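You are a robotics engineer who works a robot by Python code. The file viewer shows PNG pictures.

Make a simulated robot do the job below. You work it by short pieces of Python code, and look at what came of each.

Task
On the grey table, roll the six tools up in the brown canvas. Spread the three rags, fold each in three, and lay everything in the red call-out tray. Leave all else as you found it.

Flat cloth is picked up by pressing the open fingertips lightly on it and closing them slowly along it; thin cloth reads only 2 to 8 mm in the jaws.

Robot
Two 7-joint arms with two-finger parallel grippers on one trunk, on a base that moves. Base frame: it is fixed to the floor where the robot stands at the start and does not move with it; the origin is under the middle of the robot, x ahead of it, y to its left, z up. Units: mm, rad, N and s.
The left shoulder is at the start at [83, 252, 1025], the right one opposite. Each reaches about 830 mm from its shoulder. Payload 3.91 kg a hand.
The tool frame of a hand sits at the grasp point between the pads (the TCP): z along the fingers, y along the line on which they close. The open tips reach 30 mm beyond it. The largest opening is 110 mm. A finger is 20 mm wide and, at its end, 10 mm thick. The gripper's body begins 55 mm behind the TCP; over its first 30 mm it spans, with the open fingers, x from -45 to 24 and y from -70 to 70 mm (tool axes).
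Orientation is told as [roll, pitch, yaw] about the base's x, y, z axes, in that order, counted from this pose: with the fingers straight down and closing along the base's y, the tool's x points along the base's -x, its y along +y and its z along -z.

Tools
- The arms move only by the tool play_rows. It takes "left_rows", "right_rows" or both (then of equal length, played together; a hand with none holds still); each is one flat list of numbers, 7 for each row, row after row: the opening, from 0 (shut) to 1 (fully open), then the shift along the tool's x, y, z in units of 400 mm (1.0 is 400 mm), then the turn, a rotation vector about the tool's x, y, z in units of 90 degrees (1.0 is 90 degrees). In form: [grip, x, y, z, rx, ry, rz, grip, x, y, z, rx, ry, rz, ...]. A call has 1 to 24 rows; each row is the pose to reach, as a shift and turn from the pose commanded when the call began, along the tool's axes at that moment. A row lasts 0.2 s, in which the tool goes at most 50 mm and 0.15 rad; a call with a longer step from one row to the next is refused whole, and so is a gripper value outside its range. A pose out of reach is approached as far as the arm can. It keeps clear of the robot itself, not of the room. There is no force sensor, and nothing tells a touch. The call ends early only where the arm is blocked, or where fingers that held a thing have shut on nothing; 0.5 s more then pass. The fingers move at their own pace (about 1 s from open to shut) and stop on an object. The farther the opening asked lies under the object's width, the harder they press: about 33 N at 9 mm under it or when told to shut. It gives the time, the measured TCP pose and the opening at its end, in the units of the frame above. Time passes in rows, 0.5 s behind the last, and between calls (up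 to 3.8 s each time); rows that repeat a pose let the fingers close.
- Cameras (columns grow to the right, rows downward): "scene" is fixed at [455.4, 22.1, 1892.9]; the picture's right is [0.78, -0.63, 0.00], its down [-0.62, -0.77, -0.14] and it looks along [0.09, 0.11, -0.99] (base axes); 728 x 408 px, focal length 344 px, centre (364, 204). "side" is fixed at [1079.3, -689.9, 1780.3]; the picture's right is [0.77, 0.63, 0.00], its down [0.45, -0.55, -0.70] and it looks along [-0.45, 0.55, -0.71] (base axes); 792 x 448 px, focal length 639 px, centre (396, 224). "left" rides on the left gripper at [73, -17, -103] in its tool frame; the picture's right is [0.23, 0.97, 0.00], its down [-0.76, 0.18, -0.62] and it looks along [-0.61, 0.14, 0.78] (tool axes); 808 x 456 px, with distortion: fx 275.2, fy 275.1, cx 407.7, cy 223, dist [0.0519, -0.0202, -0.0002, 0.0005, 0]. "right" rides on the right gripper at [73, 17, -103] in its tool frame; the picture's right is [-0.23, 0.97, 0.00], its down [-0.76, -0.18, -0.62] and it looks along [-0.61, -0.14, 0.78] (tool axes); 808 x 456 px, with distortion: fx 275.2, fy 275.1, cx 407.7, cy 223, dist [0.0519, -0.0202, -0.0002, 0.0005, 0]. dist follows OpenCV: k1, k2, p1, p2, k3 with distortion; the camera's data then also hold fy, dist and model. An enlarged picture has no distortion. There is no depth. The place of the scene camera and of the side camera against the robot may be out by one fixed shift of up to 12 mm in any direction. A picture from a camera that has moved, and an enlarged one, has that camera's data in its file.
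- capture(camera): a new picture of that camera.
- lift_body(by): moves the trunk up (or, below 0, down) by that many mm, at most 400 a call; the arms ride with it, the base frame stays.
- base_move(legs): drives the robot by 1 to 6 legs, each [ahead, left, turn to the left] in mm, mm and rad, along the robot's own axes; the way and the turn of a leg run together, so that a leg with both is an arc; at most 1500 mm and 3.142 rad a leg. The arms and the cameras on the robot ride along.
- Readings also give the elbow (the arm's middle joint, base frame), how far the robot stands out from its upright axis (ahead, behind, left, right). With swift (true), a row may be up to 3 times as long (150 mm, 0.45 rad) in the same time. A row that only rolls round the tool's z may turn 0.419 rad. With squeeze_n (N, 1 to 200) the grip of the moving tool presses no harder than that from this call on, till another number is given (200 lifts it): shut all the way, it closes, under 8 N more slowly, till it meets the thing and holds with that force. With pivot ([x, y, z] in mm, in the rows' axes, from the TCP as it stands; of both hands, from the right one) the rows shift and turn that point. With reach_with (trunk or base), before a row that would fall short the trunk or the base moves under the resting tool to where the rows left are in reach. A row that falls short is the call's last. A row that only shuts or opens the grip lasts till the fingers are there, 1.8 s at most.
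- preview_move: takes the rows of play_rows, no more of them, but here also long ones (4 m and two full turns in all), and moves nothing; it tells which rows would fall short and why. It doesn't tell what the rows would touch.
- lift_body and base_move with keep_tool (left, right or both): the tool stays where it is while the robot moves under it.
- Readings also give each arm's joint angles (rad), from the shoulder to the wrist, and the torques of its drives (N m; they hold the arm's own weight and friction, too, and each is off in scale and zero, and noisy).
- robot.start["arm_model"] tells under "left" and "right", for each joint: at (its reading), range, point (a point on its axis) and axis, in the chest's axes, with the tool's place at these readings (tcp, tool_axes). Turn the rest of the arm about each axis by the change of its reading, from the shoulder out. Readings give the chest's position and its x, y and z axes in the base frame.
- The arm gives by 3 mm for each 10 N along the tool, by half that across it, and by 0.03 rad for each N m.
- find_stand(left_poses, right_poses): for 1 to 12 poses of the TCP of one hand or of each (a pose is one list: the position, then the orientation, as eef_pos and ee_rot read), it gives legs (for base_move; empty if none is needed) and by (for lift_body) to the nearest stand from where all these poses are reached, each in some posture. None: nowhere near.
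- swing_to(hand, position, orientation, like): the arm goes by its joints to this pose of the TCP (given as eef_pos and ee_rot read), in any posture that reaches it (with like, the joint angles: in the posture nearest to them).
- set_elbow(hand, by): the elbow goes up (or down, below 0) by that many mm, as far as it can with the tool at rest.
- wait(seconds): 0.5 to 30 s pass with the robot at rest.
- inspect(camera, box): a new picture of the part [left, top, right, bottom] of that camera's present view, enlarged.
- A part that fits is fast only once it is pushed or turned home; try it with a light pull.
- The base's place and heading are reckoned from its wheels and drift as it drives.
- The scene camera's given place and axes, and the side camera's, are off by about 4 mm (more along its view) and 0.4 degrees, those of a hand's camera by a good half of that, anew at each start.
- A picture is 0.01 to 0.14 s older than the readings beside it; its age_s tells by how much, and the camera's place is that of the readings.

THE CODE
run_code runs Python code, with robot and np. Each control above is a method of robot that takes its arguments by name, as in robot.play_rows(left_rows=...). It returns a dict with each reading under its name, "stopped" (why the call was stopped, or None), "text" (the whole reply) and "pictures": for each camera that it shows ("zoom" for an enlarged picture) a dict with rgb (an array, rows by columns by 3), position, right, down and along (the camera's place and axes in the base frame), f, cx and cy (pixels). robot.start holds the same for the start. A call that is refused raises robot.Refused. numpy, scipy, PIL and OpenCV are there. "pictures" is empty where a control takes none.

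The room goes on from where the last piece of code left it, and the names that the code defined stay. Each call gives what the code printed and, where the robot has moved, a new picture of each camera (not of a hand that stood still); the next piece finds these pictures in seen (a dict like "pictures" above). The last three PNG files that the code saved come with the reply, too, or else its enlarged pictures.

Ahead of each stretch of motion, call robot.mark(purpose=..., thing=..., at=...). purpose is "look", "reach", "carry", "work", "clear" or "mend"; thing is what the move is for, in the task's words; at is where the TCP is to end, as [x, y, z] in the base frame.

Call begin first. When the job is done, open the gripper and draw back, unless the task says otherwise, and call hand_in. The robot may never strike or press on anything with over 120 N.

Request:
begin()

```text
The code runs in /workdir/runs/start0.
clock: 0.0
left_eef_pos: [388.3, 348.2, 1015.5]
left_ee_rot: [-0.002, 0.009, 0.0]
left_gripper_width: 110.0
left_joint angles: [0.382, 2.073, 0.567, 2.107, 2.155, -1.574, 0.733]
left_joint torques: [7.61, 10.4, 7.66, -3.68, 0.1, -0.25, -0.04]
left_elbow: [144.9, 535.7, 1190.0]
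right_eef_pos: [338.3, -341.1, 1029.7]
right_ee_rot: [-0.005, 0.003, 0.005]
right_gripper_width: 110.0
right_joint angles: [0.599, 2.032, 0.487, 2.241, -0.916, 1.628, -2.342]
right_joint torques: [5.74, 9.14, 6.21, -3.78, 0.01, -0.07, -0.05]
right_elbow: [110.1, -543.9, 1185.9]
trunk travel left (down, up): [-285.0, 229.0]
robot x, y, heading: [0.1, -0.8, 0.001]
stands out: [440.0, 320.0, 620.0, 620.0]
chest position: [66.3, 0.1, 1036.4]
chest axes: [[0.8254, 0.0, -0.5645], [0.0, 1.0, 0.0], [0.5645, 0.0, 0.8254]]
at 0 s; pictures: scene, right, left, side
```

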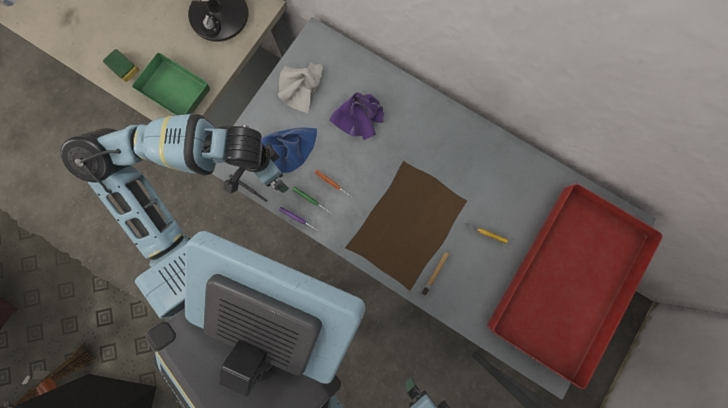

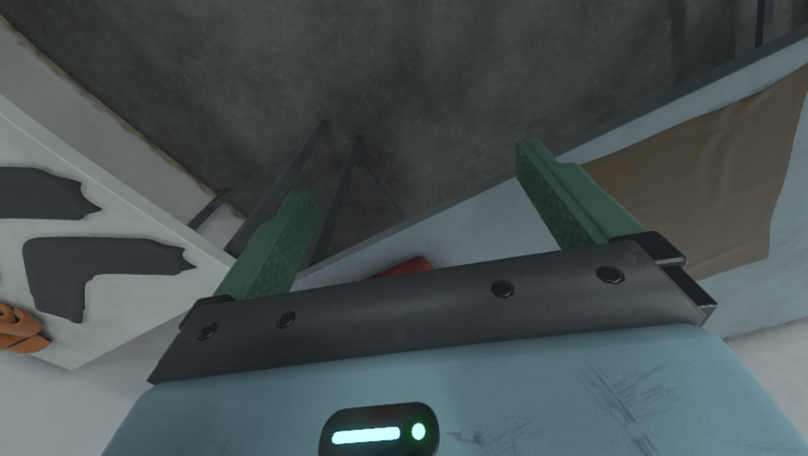

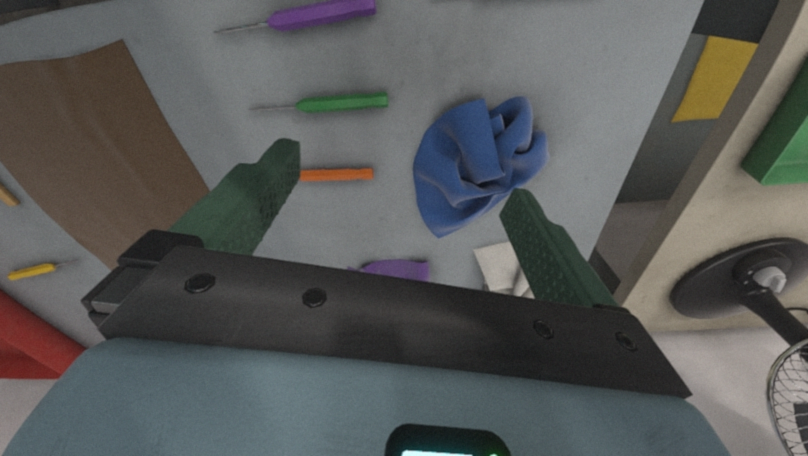

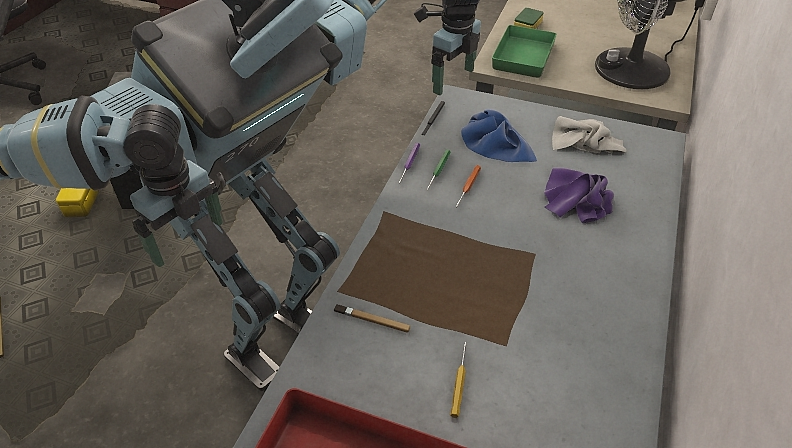

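```python
import numpy as np, json
from PIL import Image
s=robot.start
print(s.keys())
print(s['text'])
print(s['arm_model'])
for k,v in s['pictures'].items():
    print(k,{a:(b if a!='rgb' else b.shape) for a,b in v.items()})
r=robot.inspect(camera='side',box=[380,80,660,240])
r=robot.inspect(camera='side',box=[300,190,580,440])
r=robot.inspect(camera='scene',box=[220,40,420,240])
```

```text
dict_keys(['stopped', 'text', 'clock', 'left_eef_pos', 'left_ee_rot', 'left_gripper_width', 'left_joint angles', 'left_joint torques', 'left_elbow', 'right_eef_pos', 'right_ee_rot', 'right_gripper_width', 'right_joint angles', 'right_joint torques', 'right_elbow', 'trunk travel left (down, up)', 'robot x, y, heading', 'stands out', 'chest position', 'chest axes', 'pictures', 'arm_model'])
clock: 0.0
left_eef_pos: [388.3, 348.2, 1015.5]
left_ee_rot: [-0.002, 0.009, 0.0]
left_gripper_width: 110.0
left_joint angles: [0.382, 2.073, 0.567, 2.107, 2.155, -1.574, 0.733]
left_joint torques: [7.61, 10.4, 7.66, -3.68, 0.1, -0.25, -0.04]
left_elbow: [144.9, 535.7, 1190.0]
right_eef_pos: [338.3, -341.1, 1029.7]
right_ee_rot: [-0.005, 0.003, 0.005]
right_gripper_width: 110.0
right_joint angles: [0.599, 2.032, 0.487, 2.241, -0.916, 1.628, -2.342]
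right_joint torques: [5.74, 9.14, 6.21, -3.78, 0.01, -0.07, -0.05]
right_elbow: [110.1, -543.9, 1185.9]
trunk travel left (down, up): [-285.0, 229.0]
robot x, y, heading: [0.1, -0.8, 0.001]
stands out: [440.0, 320.0, 620.0, 620.0]
chest position: [66.3, 0.1, 1036.4]
chest axes: [[0.8254, 0.0, -0.5645], [0.0, 1.0, 0.0], [0.5645, 0.0, 0.8254]]
{'left': {'at': [0.38223, 2.07258, 0.56688, 2.10749, 2.15583, -1.57446, 0.73391], 'range': [[-1.15192, 2.96706], [-0.40143, 2.56563], [-2.56563, 2.56563], [0.03491, 2.51327], [-2.86234, 2.86234], [-2.00713, 2.00713], [-3.00197, 3.00197]], 'point': [[20.0, 182.0, 0.0], [20.0, 252.0, 0.0], [2.1, 339.5, 44.6], [-21.5, 536.0, 171.1], [43.5, 488.8, 235.2], [171.7, 348.8, 322.4], [202.3, 348.6, 276.7]], 'axis': [[0.0, -1.0, 0.0], [0.9279, 0.0, 0.3729], [0.1794, -0.8767, -0.4463], [0.774, 0.4058, -0.486], [-0.6136, 0.6702, -0.4176], [-0.5578, -0.7422, -0.3716], [-0.5567, 0.0024, 0.8307]], 'slides': [False, False, False, False, False, False, False], 'tcp': [277.5, 348.3, 164.6], 'tool_axes': [[-0.8307, 0.0006, -0.5567], [0.0019, 1.0, -0.0017], [0.5567, -0.0024, -0.8307]]}, 'right': {'at': [0.59865, 2.03244, 0.48642, 2.24083, -0.91647, 1.62804, -2.34206], 'range': [[-1.15192, 2.96706], [-0.40143, 2.56563], [-2.56563, 2.56563], [0.03491, 2.51327], [-2.86234, 2.86234], [-2.00713, 2.00713], [-3.00197, 3.00197]], 'point': [[20.0, -182.0, 0.0], [20.0, -252.0, 0.0], [-5.1, -341.4, 36.7], [-48.7, -543.7, 147.8], [8.0, -490.2, 214.7], [121.6, -340.0, 305.2], [152.4, -340.2, 259.6]], 'axis': [[0.0, -1.0, 0.0], [-0.8261, 0.0, -0.5635], [-0.2509, -0.8954, 0.3679], [-0.8322, 0.3937, 0.3904], [0.5434, 0.7192, 0.433], [-0.594, 0.6939, -0.407], [0.5611, -0.0052, -0.8277]], 'slides': [False, False, False, False, False, False, False], 'tcp': [228.2, -341.0, 147.9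], 'tool_axes': [[-0.8278, -0.0044, -0.5611], [-0.0007, 1.0, -0.0068], [0.5611, -0.0052, -0.8277]]}}
scene {'position': array([ 455.4,   22.1, 1892.9]), 'right': array([ 0.7772, -0.6293,  0.    ]), 'down': array([-0.6229, -0.7693, -0.1419]), 'along': array([ 0.0893,  0.1103, -0.9899]), 'f': 343.8, 'cx': 364.0, 'cy': 204.0, 'age_s': 0.077, 'rgb': (408, 728, 3)}
right {'position': array([ 265.9, -324.3, 1133.2]), 'right': array([ 0.2242,  0.9745, -0.0064]), 'down': array([ 0.7641, -0.1717,  0.6218]), 'along': array([ 0.605 , -0.1443, -0.783 ]), 'f': 275.2, 'cx': 407.7, 'cy': 223.0, 'fy': 275.1, 'dist': array([ 0.0519, -0.0202, -0.0002,  0.0005,  0.    ]), 'model': 'radial', 'age_s': 0.026, 'rgb': (456, 808, 3)}
left {'position': array([ 316.7,  331.7, 1119.2]), 'right': array([-2.255e-01,  9.743e-01, -9.000e-04]), 'down': array([0.7671, 0.1782, 0.6163]), 'along': array([ 0.6005,  0.1382, -0.7876]), 'f': 275.2, 'cx': 407.7, 'cy': 223.0, 'fy': 275.1, 'dist': array([ 0.0519, -0.0202, -0.0002,  0.0005,  0.    ]), 'model': 'radial', 'age_s': 0.034, 'rgb': (456, 808, 3)}
side {'position': array([1079.3, -689.9, 1780.3]), 'right': array([0.7739, 0.6333, 0.    ]), 'down': array([ 0.4496, -0.5494, -0.7043]), 'along': array([-0.446 ,  0.5451, -0.7099]), 'f': 638.7, 'cx': 396.0, 'cy': 224.0, 'age_s': 0.051, 'rgb': (448, 792, 3)}
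at 0 s; pictures: 002_zoom.png, 003_zoom.png, 004_zoom.png
```

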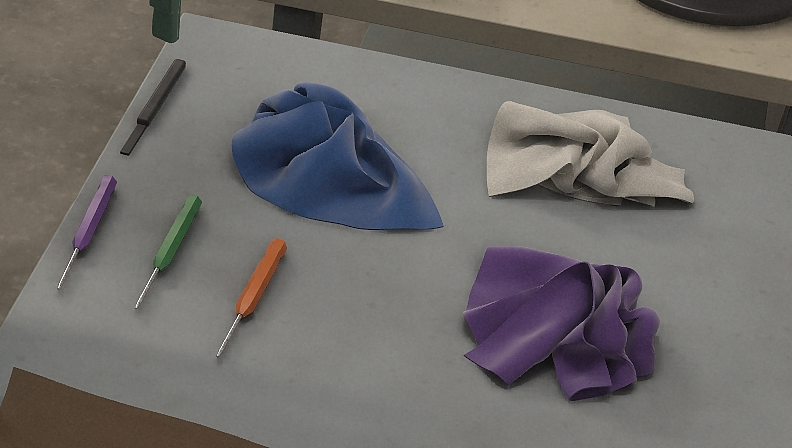

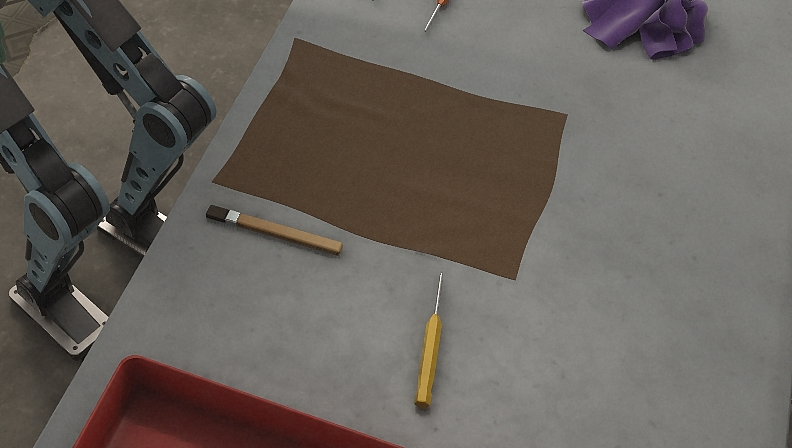

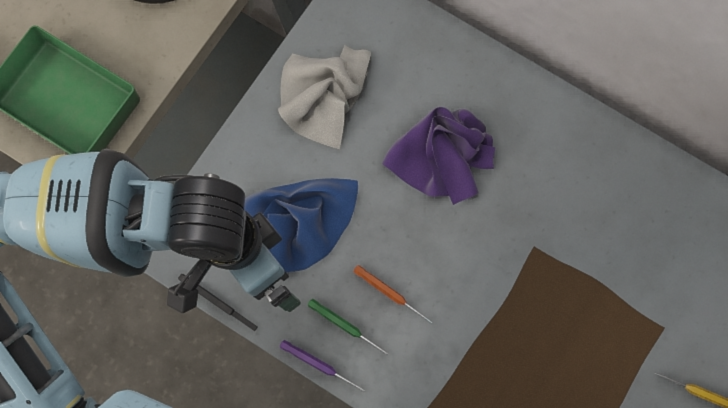

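```python
import cv2
from scipy.spatial.transform import Rotation as Rot
def ray(p,u,v):
    f=p['f']; fy=p.get('fy',f)
    if 'dist' in p and p['dist'] is not None and np.any(p['dist']):
        K=np.array([[f,0,p['cx']],[0,fy,p['cy']],[0,0,1]])
        x,y=cv2.undistortPoints(np.array([[[u,v]]],float),K,np.array(p['dist'],float))[0,0]
    else:
        x=(u-p['cx'])/f; y=(v-p['cy'])/fy
    d=x*np.array(p['right'])+y*np.array(p['down'])+np.array(p['along'])
    return np.array(p['position'],float), d/np.linalg.norm(d)
def onz(p,u,v,z):
    o,d=ray(p,u,v); return o+d*(z-o[2])/d[2]
def tri(*obs):
    A=np.zeros((3,3));b=np.zeros(3);rs=[]
    for p,u,v in obs:
        o,d=ray(p,u,v);M=np.eye(3)-np.outer(d,d);A+=M;b+=M@o;rs.append((o,M))
    X=np.linalg.solve(A,b)
    return X,[round(float(np.linalg.norm(M@(X-o))),1) for o,M in rs]
def proj(p,X):
    X=np.atleast_2d(np.array(X,float))-np.array(p['position'])
    x=X@np.array(p['right']);y=X@np.array(p['down']);z=X@np.array(p['along'])
    x=x/z;y=y/z
    if 'dist' in p and p['dist'] is not None and np.any(p['dist']):
        k1,k2,p1,p2,k3=p['dist'];r2=x*x+y*y;g=1+k1*r2+k2*r2**2+k3*r2**3
        x,y=x*g+2*p1*x*y+p2*(r2+2*x*x), y*g+p1*(r2+2*y*y)+2*p2*x*y
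    return np.stack([p['cx']+p['f']*x,p['cy']+p.get('fy',p['f'])*y],1)
np.set_printoptions(precision=1,suppress=True,linewidth=150)
def zoom(cam,box):
    return robot.inspect(camera=cam,box=box)['pictures']['zoom']
Z1=zoom('scene',[330,140,530,310]); Z2=zoom('side',[320,190,560,360]); Z3=zoom('scene',[470,160,690,400])
for z in (Z1,Z2,Z3): print({a:(b if a!='rgb' else b.shape) for a,b in z.items()})
```

```text
{'position': array([ 455.4,   22.1, 1892.9]), 'right': array([ 0.8, -0.6,  0. ]), 'down': array([-0.6, -0.8, -0.1]), 'along': array([ 0.1,  0.1, -1. ]), 'f': 825.2, 'cx': 205.6, 'cy': 153.6, 'age_s': 0.077, 'rgb': (408, 728, 3)}
{'position': array([1079.3, -689.9, 1780.3]), 'right': array([0.8, 0.6, 0. ]), 'down': array([ 0.4, -0.5, -0.7]), 'along': array([-0.4,  0.5, -0.7]), 'f': 1683.3, 'cx': 280.0, 'cy': 89.6, 'age_s': 0.051, 'rgb': (448, 792, 3)}
{'position': array([ 455.4,   22.1, 1892.9]), 'right': array([ 0.8, -0.6,  0. ]), 'down': array([-0.6, -0.8, -0.1]), 'along': array([ 0.1,  0.1, -1. ]), 'f': 584.5, 'cx': 109.2, 'cy': 74.8, 'age_s': 0.077, 'rgb': (408, 728, 3)}
at 0 s; pictures: 005_zoom.png, 006_zoom.png, 007_zoom.png
```

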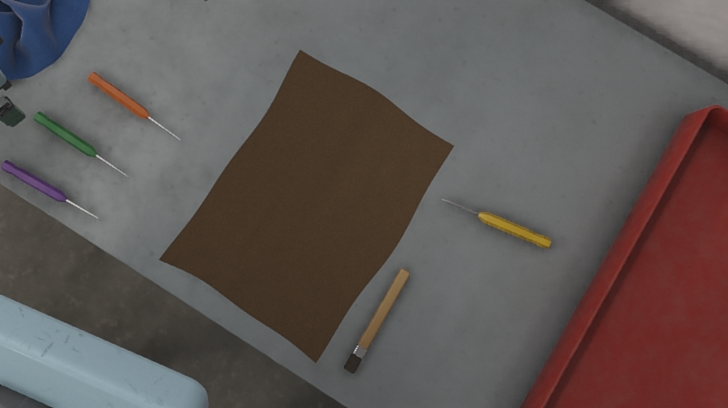

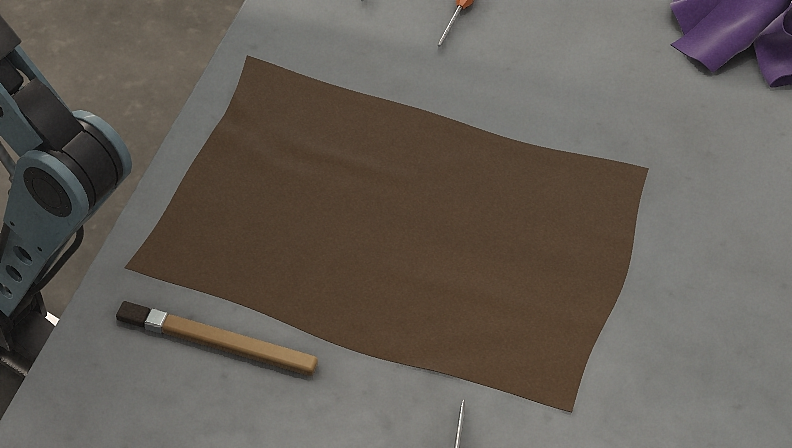

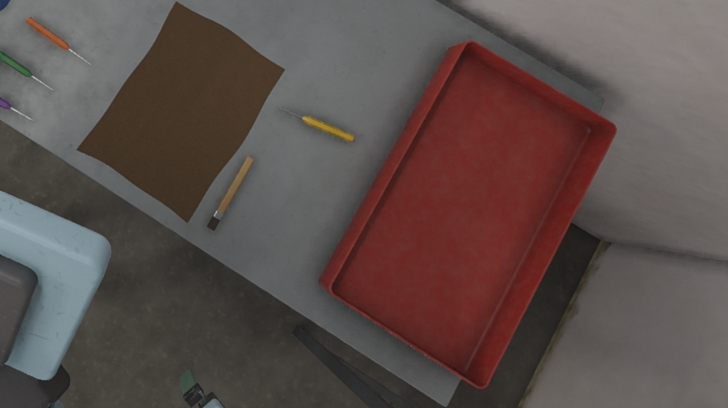

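```python
for a,b in [((300,50.5),(648,168)),((454,146),(571.5,411.5)),((316.5,362),(125,268)),((160,259.5),(247,55.5)),((180,140),(439,46)),((442.5,199),(463.5,400))]:
    print(tri((Z1,*a),(Z2,*b)))
S=s['pictures']
print('left cam')
print(tri((S['left'],123,40),(Z1,160,259.5),(Z2,247,55.5)))
print(tri((S['left'],123,40),(Z1,160,259.5)))
print(tri((S['left'],123,40),(Z2,247,55.5)))
```

```text
(array([742.7, 173.2, 805.1]), [1.0, 1.0])
(array([817.9, -56.5, 806. ]), [1.0, 1.0])
(array([ 494.4, -156.6,  803.6]), [0.4, 0.4])
(array([419.5,  72.4, 804.8]), [0.4, 0.4])
(array([538.8, 179. , 809. ]), [0.7, 0.7])
(array([757.4, -99.4, 812.3]), [0.9, 0.9])
left cam
(array([414. ,  74. , 798.3]), [7.2, 5.2, 3.8])
(array([413.5,  70.8, 792.9]), [5.5, 5.5])
(array([410.7,  76.1, 798.1]), [4.8, 4.8])
at 0 s; pictures: none, as the robot has not moved
```

```python
L1=zoom('left',[0,0,400,226]); R1=zoom('right',[500,20,808,330]); L2=zoom('left',[0,150,200,330])
for z in (L1,R1,L2): print({a:(b if a!='rgb' else b.shape) for a,b in z.items()})
```

```text
{'position': array([ 316.7,  331.7, 1119.2]), 'right': array([-0.2,  1. , -0. ]), 'down': array([0.8, 0.2, 0.6]), 'along': array([ 0.6,  0.1, -0.8]), 'f': 538.4, 'cx': 822.7, 'cy': 449.3, 'age_s': 0.034, 'rgb': (455, 808, 3)}
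{'position': array([ 265.9, -324.3, 1133.2]), 'right': array([ 0.2,  1. , -0. ]), 'down': array([ 0.8, -0.2,  0.6]), 'along': array([ 0.6, -0.1, -0.8]), 'f': 404.8, 'cx': 163.5, 'cy': 299.6, 'age_s': 0.026, 'rgb': (455, 808, 3)}
{'position': array([ 316.7,  331.7, 1119.2]), 'right': array([-0.2,  1. , -0. ]), 'down': array([0.8, 0.2, 0.6]), 'along': array([ 0.6,  0.1, -0.8]), 'f': 704.5, 'cx': 1121.5, 'cy': 183.7, 'age_s': 0.034, 'rgb': (455, 808, 3)}
at 0 s; pictures: 008_zoom.png, 009_zoom.png, 010_zoom.png
```

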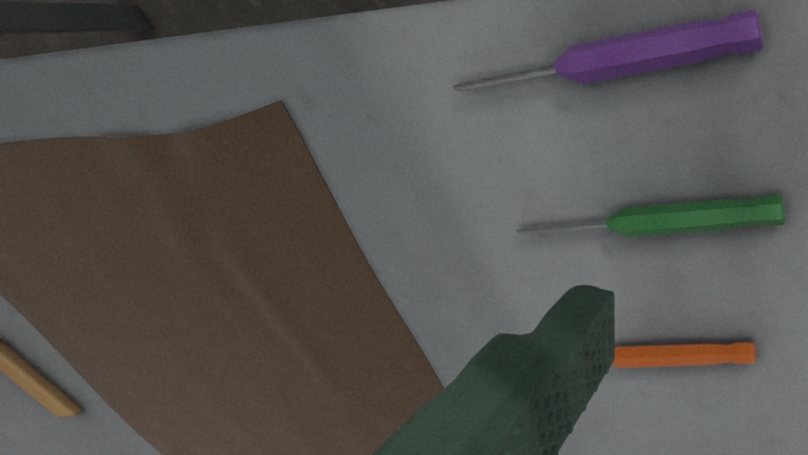

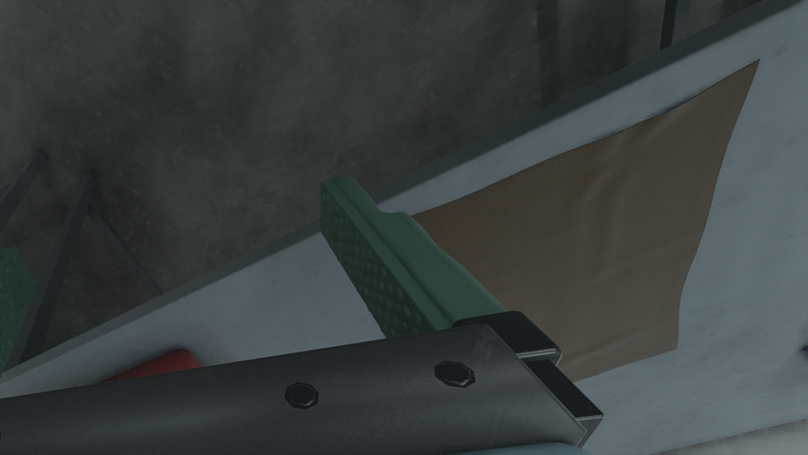

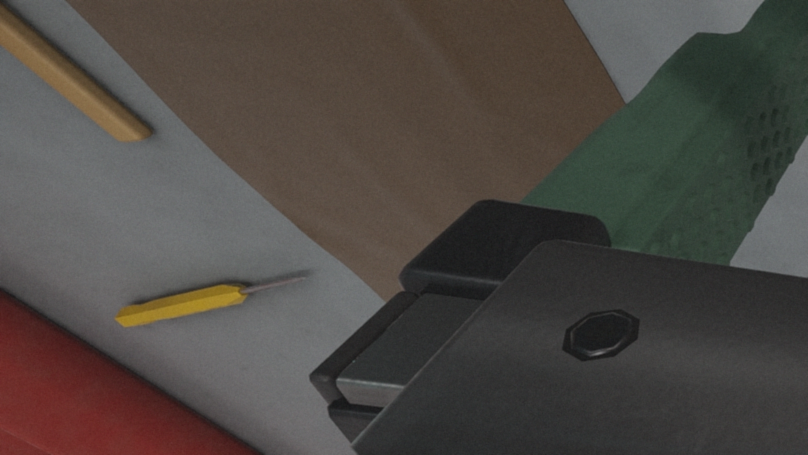

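```python
print('corner near-left',tri((L1,282.5,100),(R1,759.5,60)), tri((Z1,160,259.5),(Z2,247,55.5)))
Z4=zoom('scene',[250,150,360,240]); Z5=zoom('side',[380,90,520,220]); Z6=zoom('scene',[400,200,530,310])
```

```text
corner near-left (array([404.8,  75.2, 800.3]), [0.3, 0.3]) (array([419.5,  72.4, 804.8]), [0.4, 0.4])
at 0 s; pictures: 011_zoom.png, 012_zoom.png, 013_zoom.png
```

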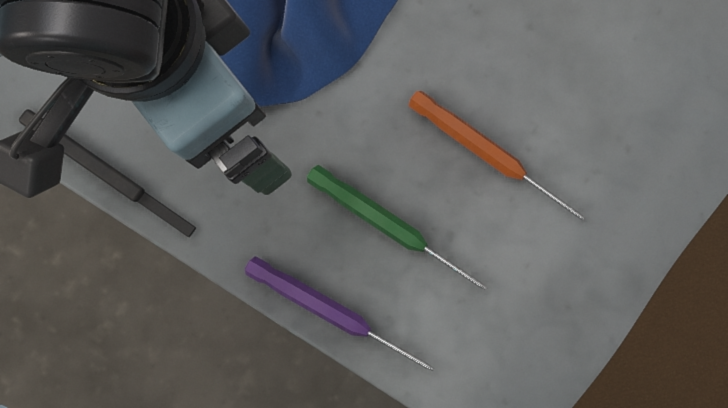

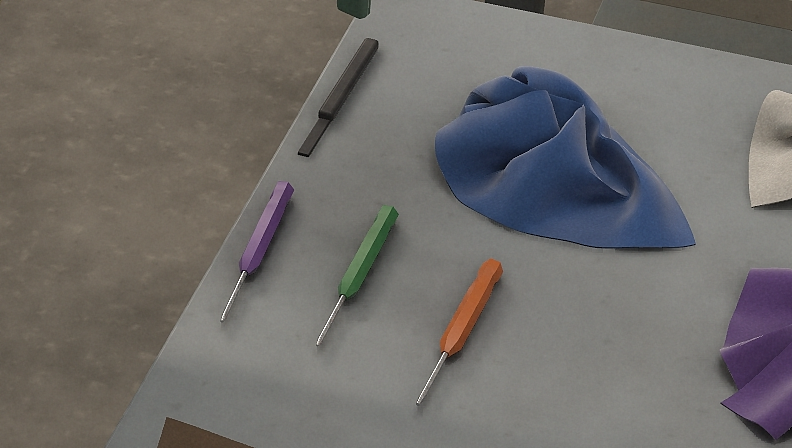

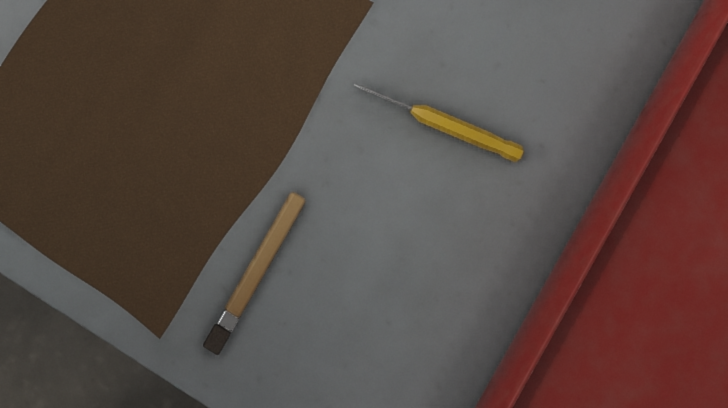

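```python
from scipy.optimize import least_squares
def adj(p,t,w):
    R=Rot.from_rotvec(w).as_matrix(); q=dict(p)
    q['position']=np.array(p['position'])+t
    for k in('right','down','along'): q[k]=R@np.array(p[k])
    return q
pts={
'cNL':([('scene',Z1,160,259.5),('side',Z2,247,55.5),('left',L1,282.5,100),('right',R1,759.5,60)],1.5),
'cFL':([('scene',Z1,300,50.5),('side',Z2,648,168),('right',R1,677,350)],1.5),
'cFR':([('scene',Z1,454,146),('side',Z2,571.5,411.5)],1.5),
'cNR':([('scene',Z1,316.5,362),('side',Z2,125,268)],1.5),
'pt':([('scene',Z4,432,369),('side',Z5,222,320),('left',L1,454,88)],None),
'pn':([('scene',Z4,368,333),('side',Z5,244,272),('left',L1,555,71)],None),
'gt':([('scene',Z4,485,288),('side',Z5,318,345),('left',L1,516,230)],None),
'gn':([('scene',Z4,425,248),('side',Z5,343,296),('left',L1,608,224)],None),
'yt':([('scene',Z6,354,85.5),('side',Z2,463.5,400),('left',L2,308,276)],None),
'ot':([('scene',Z4,584,219),('side',Z5,418,403)],None),
'on':([('scene',Z4,524,177),('side',Z5,446,353)],None),
}
cams=['scene','side','left','right']
def fit(pts):
    names=list(pts)
    X0=[tri(*[(o[1],o[2],o[3]) for o in pts[n][0]])[0] for n in names]
    def unpack(x):
        sh=x[:3]; C={}
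        for i,c in enumerate(cams):
            t=x[3+6*i:6+6*i]; w=x[6+6*i:9+6*i]/1000
            C[c]=(t+(sh if i<2 else 0),w)
        return sh,C,x[27],x[28:].reshape(-1,3)
    def res(x):
        sh,C,zt,X=unpack(x); r=list(sh/6)
        for i,c in enumerate(cams):
            r+=list(x[3+6*i:6+6*i]/(3 if i<2 else 2.5)); r+=list(x[6+6*i:9+6*i]/(5 if i<2 else 4))
        for n,P in zip(names,X):
            for c,p,u,v in pts[n][0]:
                r+=list((proj(adj(p,*C[c]),P)[0]-[u,v])/1.0)
            if pts[n][1] is not None: r.append((P[2]-zt-pts[n][1])/0.7)
        return np.array(r)
    x0=np.r_[np.zeros(27),800,np.ravel(X0)]
    o=least_squares(res,x0)
    sh,C,zt,X=unpack(o.x)
    return C,zt,dict(zip(names,X)),o
C,zt,P,o=fit(pts)
print(zt,o.cost); 
for c in C: print(c,C[c][0],C[c][1]*1000)
for n in P: print(n,P[n])
```

```text
798.0740970818406 9.046828367037714
scene [-7.   1.4 -4. ] [1.3 2.8 2.3]
side [-6.6  0.7 -4.5] [0.1 3.7 0.4]
left [0.5 1.  0. ] [ 0.  -1.2  1.4]
right [ 0.5 -1.2  0.7] [ 0.1 -2.  -2.4]
cNL [407.   75.4 799.6]
cFL [731.7 176.7 799.5]
cFR [807.4 -53.4 799.7]
cNR [ 483.5 -154.7  799.6]
pt [380.4 164.3 807.1]
pn [361.8 212.3 807.3]
gt [443.8 185.6 806.1]
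gn [428.4 235.3 806.2]
yt [746.4 -95.9 805.3]
ot [528.2 180.8 807.4]
on [514.4 231.2 806.9]
at 0 s; pictures: none, as the robot has not moved
```

```python
ZT=798.0
def fx(cam,p): return adj(p,*C[cam])
def ortho(p,x0,x1,y0,y1,sc=1.0,z=None,grid=50,fn=None,marks=None):
    z=ZT if z is None else z
    W=int((y1-y0)*sc);H=int((x1-x0)*sc)
    yy,xx=np.meshgrid(y1-(np.arange(W)+.5)/sc,x1-(np.arange(H)+.5)/sc)
    uv=proj(p,np.stack([xx.ravel(),yy.ravel(),np.full(xx.size,z)],1)).astype(np.float32)
    im=cv2.remap(np.ascontiguousarray(p['rgb']),uv[:,0].reshape(H,W),uv[:,1].reshape(H,W),cv2.INTER_CUBIC)
    if grid:
        ov=im.copy()
        for x in range(int(np.ceil(x0/grid)*grid),int(x1)+1,grid):
            v=int((x1-x)*sc); cv2.line(ov,(0,v),(W,v),(255,255,0),1)
        for y in range(int(np.ceil(y0/grid)*grid),int(y1)+1,grid):
            u=int((y1-y)*sc); cv2.line(ov,(u,0),(u,H),(255,255,0),1)
        im=cv2.addWeighted(ov,0.22,im,0.78,0)
        for x in range(int(np.ceil(x0/grid)*grid),int(x1)+1,grid):
            cv2.putText(im,str(x),(2,int((x1-x)*sc)-2),0,0.38,(255,255,0),1,cv2.LINE_AA)
        for y in range(int(np.ceil(y0/grid)*grid),int(y1)+1,grid):
            cv2.putText(im,str(y),(int((y1-y)*sc)+2,11),0,0.38,(255,255,0),1,cv2.LINE_AA)
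    if marks is not None:
        for m in marks: cv2.drawMarker(im,(int((y1-m[1])*sc),int((x1-m[0])*sc)),(255,0,0),cv2.MARKER_CROSS,9,1)
    if fn: Image.fromarray(im).save(fn)
    return im
ortho(fx('scene',S['scene']),200,1200,-750,900,0.8,grid=100,fn='o1.png')
ortho(fx('side',S['side']),200,1200,-750,900,0.8,grid=100,fn='o2.png');
```

```text
at 0 s; pictures: o1.png, o2.png
```

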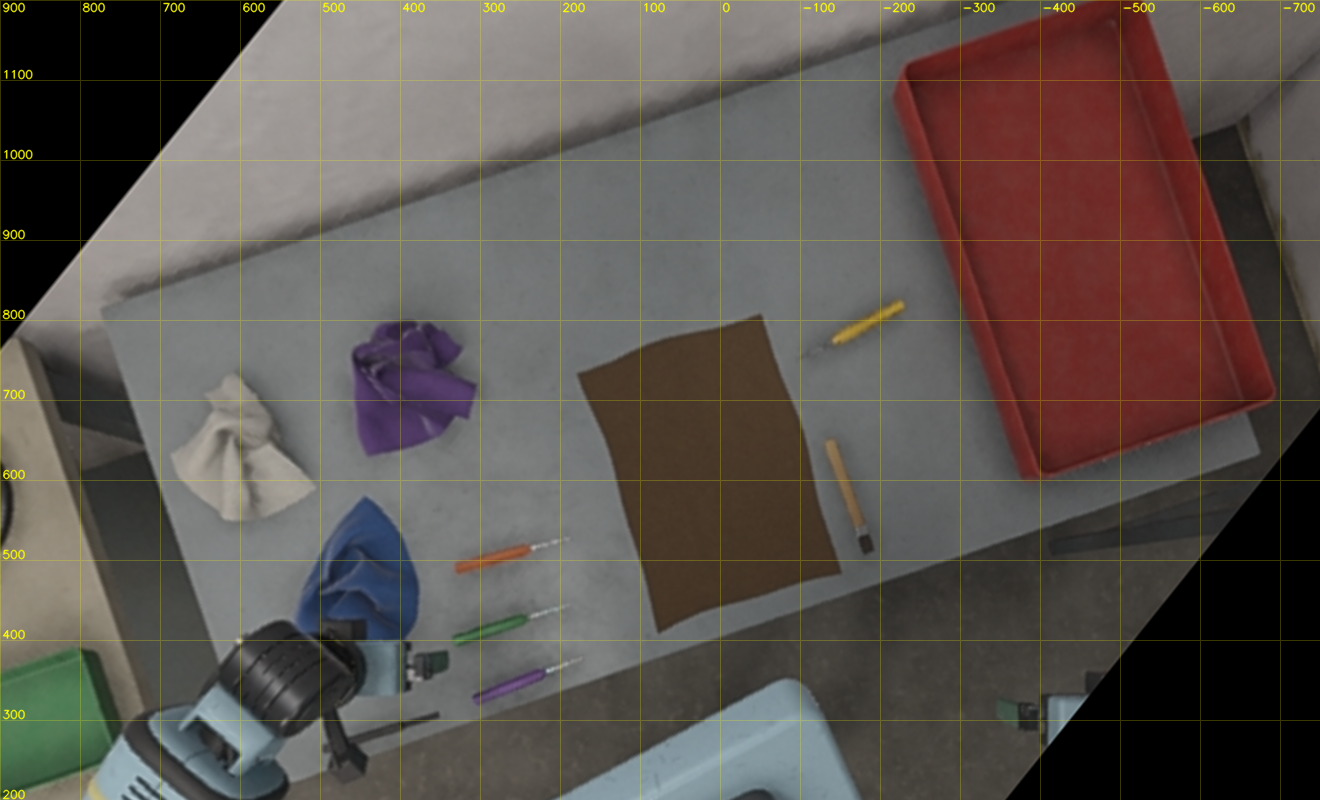

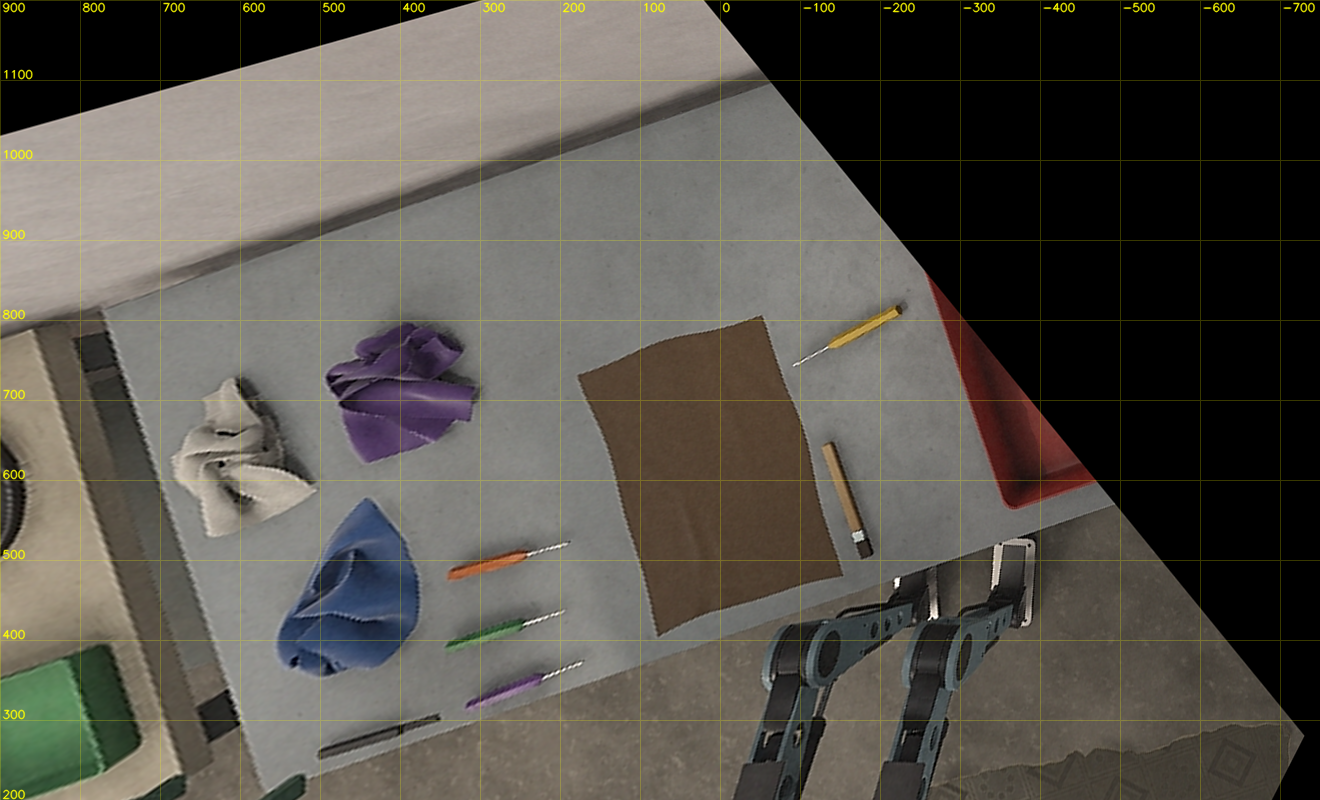

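```python
Z7=zoom('side',[240,370,400,448]); Z8=zoom('scene',[470,280,560,360]); Z9=zoom('side',[410,92,470,145])
```

```text
at 0 s; pictures: 014_zoom.png, 015_zoom.png, 016_zoom.png
```

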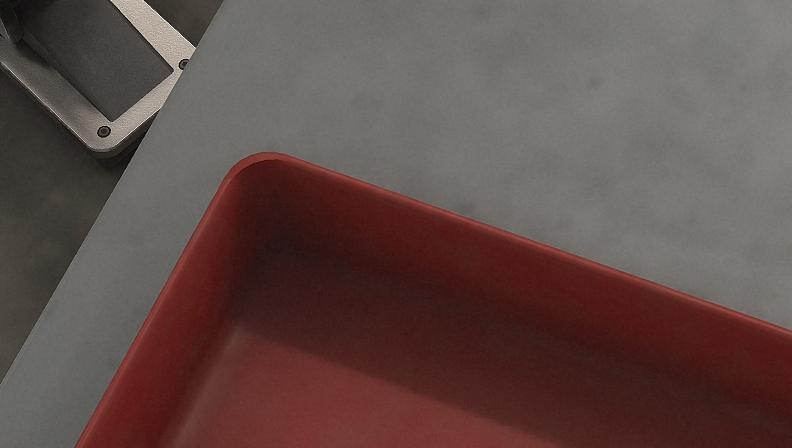

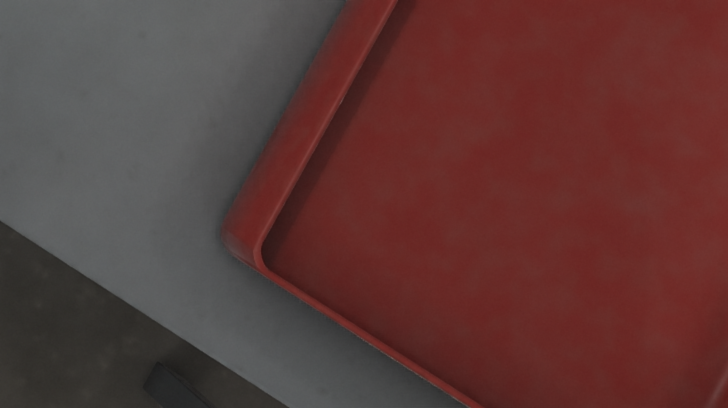

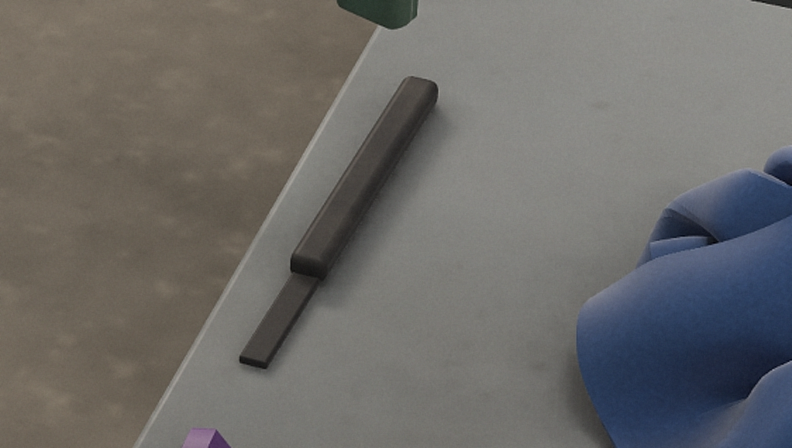

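```python
Za=zoom('side',[450,98,560,170]); Zb=zoom('side',[535,100,645,165]); Zc=zoom('side',[525,160,640,230])
```

```text
at 0 s; pictures: 017_zoom.png, 018_zoom.png, 019_zoom.png
```

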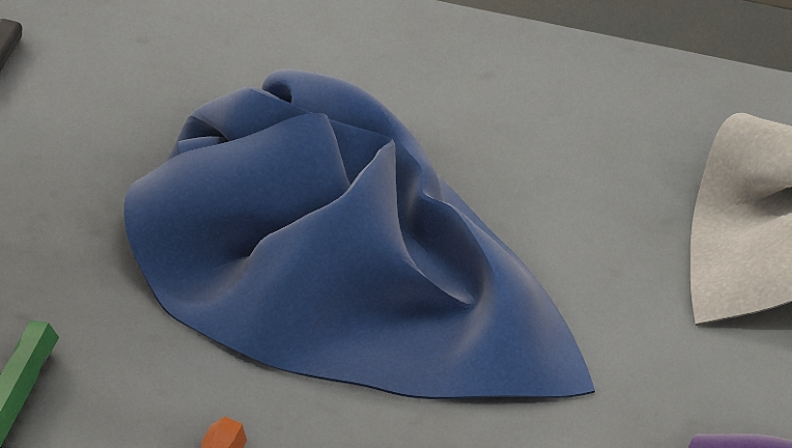

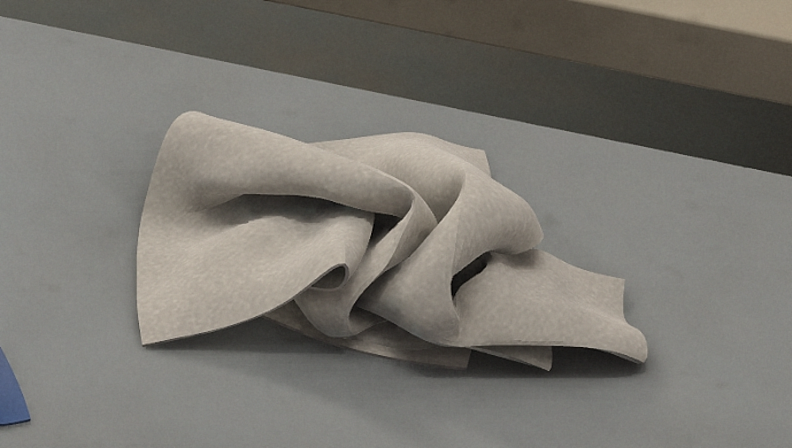

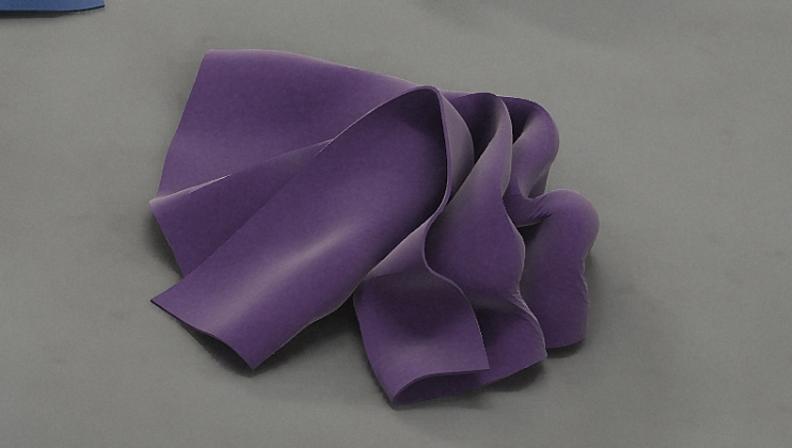

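```python
import time
sc=fx('scene',S['scene']); sd=fx('side',S['side'])
a=onz(fx('scene',Z3),448,406,ZT); b=onz(fx('side',Z5),105,448,ZT); c=onz(fx('side',Z5),357,18,ZT)
print(a,b,c); TH=float(np.arctan2(a[0]-c[0],c[1]-a[1])); print('TH',TH,np.degrees(TH))
RT=Rot.from_euler('z',TH).as_matrix()
def toT(p): return np.array(p,float)@RT
def toB(p): return np.array(p,float)@RT.T
print(toT(a),toT(b),toT(c))
for n in P: print(n,toT(P[n]))
X,e=tri((fx('side',Z7),250,157),(fx('scene',Z8),257,262)); print('tray rim corner',toT(X),e)
zr=X[2]
for uv in [(329,291),(470,40),(617,127),(484,389)]: print('rim',toT(onz(fx('scene',Z3),*uv,zr)))
def orthoT(p,u0,u1,v0,v1,sc=1.0,z=None,grid=50,fn=None,marks=None,gain=1.0):
    q=dict(p)
    for k in ('position','right','down','along'): q[k]=toT(p[k])
    if gain!=1: q['rgb']=np.clip(p['rgb'].astype(float)*gain,0,255).astype(np.uint8)
    return ortho(q,u0,u1,v0,v1,sc,z,grid,fn,marks)
orthoT(sc,340,1060,-880,520,0.95,grid=100,fn='o1.png',gain=1.3);
```

```text
[ 637.2 -677.5  798. ] [393.8  31.  798. ] [230.9 516.7 798. ]
TH 0.3278995328492838 18.78725933657526
[ 385.  -846.6  798. ] [382.8 -97.5 798. ] [385.  414.8 798. ]
cNL [409.6 -59.7 799.6]
cFL [749.6 -68.4 799.5]
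cFR [ 747.2 -310.5  799.7]
cNR [ 407.9 -302.2  799.6]
pt [413.   33.1 807.1]
pn [410.9  84.4 807.3]
gt [480.   32.8 806.1]
gn [481.3  84.8 806.2]
yt [ 675.7 -331.2  805.3]
ot [558.3   1.1 807.4]
on [561.4  53.2 806.9]
tray rim corner [ 442.5 -554.1  858.4] [0.5, 0.5]
rim [ 441.4 -552.3  858.4]
rim [ 953.7 -553.9  858.4]
rim [ 952.7 -843.2  858.4]
rim [ 442.7 -844.3  858.4]
at 0 s; pictures: o1.png
```

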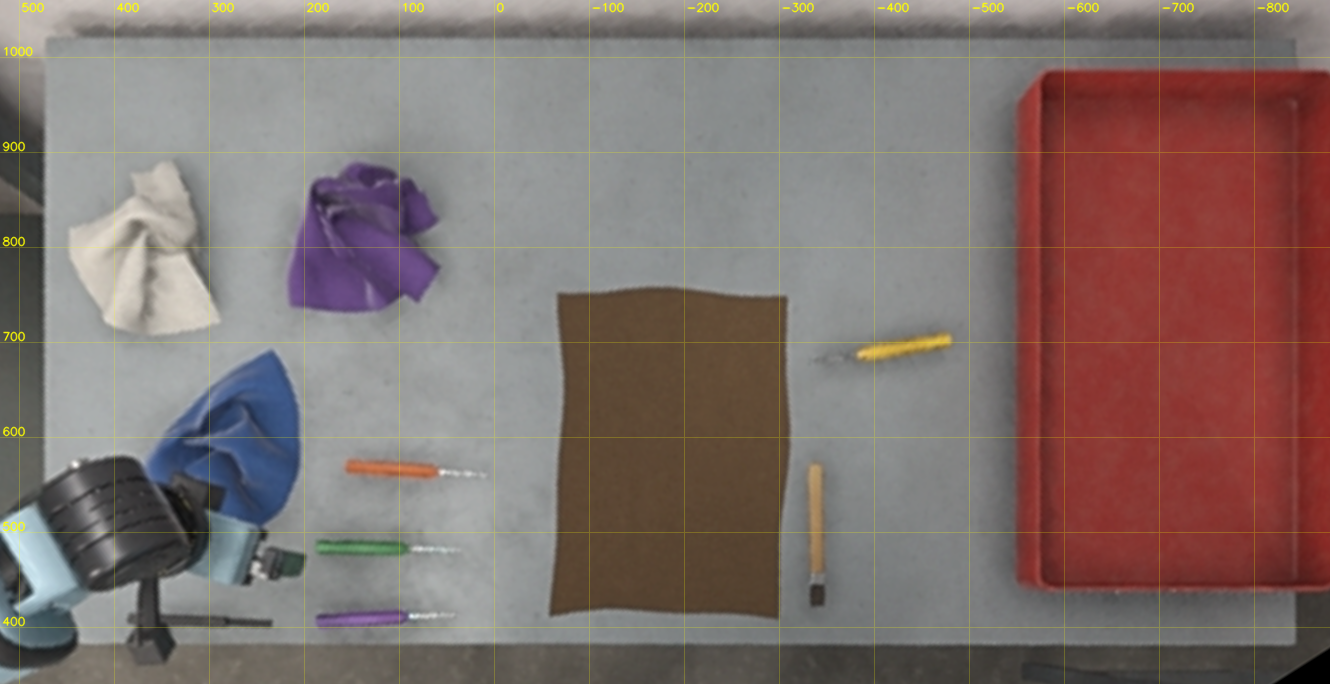

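```python
def T1(cam,p,u,v,h): return toT(onz(fx(cam,p),u,v,ZT+h))
def T2(*obs):
    X,e=tri(*[(fx(c,p),u,v) for c,p,u,v in obs]); return toT(X),e
print('dark neck top',T2(('side',Z9,308,258),('scene',Z4,138,193)),'tip',T2(('side',Z9,253,361),('scene',Z4,192,231)),'butt',T2(('side',Z9,421,79),('scene',Z4,22,115)))
print('dark width',T1('side',Z9,291,255,10),T1('side',Z9,326,262,10),T1('side',Z9,324,277,0))
print('purple butt',T2(('side',Z5,284,188),('scene',Z4,250,265)))
print('green butt',T2(('side',Z5,389,211),('scene',Z4,312,173)))
print('orange butt',T2(('side',Z5,493,265),('scene',Z4,414,99)))
Zd=zoom('side',[325,295,420,345]); Ze=zoom('side',[420,335,500,425]); Zf=zoom('scene',[410,245,460,300])
print('yellow',T1('scene',Z6,412,108,8),T1('scene',Z6,523,154,8))
print('handle width', T1('scene',Z4,372,200,8),T1('scene',Z4,360,219,8))
```

```text
dark neck top (array([405.3, 276.5, 807.4]), [0.5, 0.5]) tip (array([403.3, 231.2, 800.6]), [0.4, 0.4]) butt (array([407.9, 379.1, 806.5]), [0.1, 0.1])
dark width [399.8 275.2 808. ] [410.8 275.5 808. ] [408.7 281.2 798. ]
purple butt (array([405.6, 181.2, 806.7]), [0.2, 0.2])
green butt (array([483.3, 181. , 807.7]), [0.0, 0.0])
orange butt (array([566.7, 149.8, 807.3]), [0.3, 0.3])
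yellow [ 685.  -382.4  806. ] [ 701.3 -480.7  806. ]
handle width [489.9 134.8 806. ] [474.1 134.4 806. ]
at 0 s; pictures: 020_zoom.png, 021_zoom.png, 022_zoom.png
```

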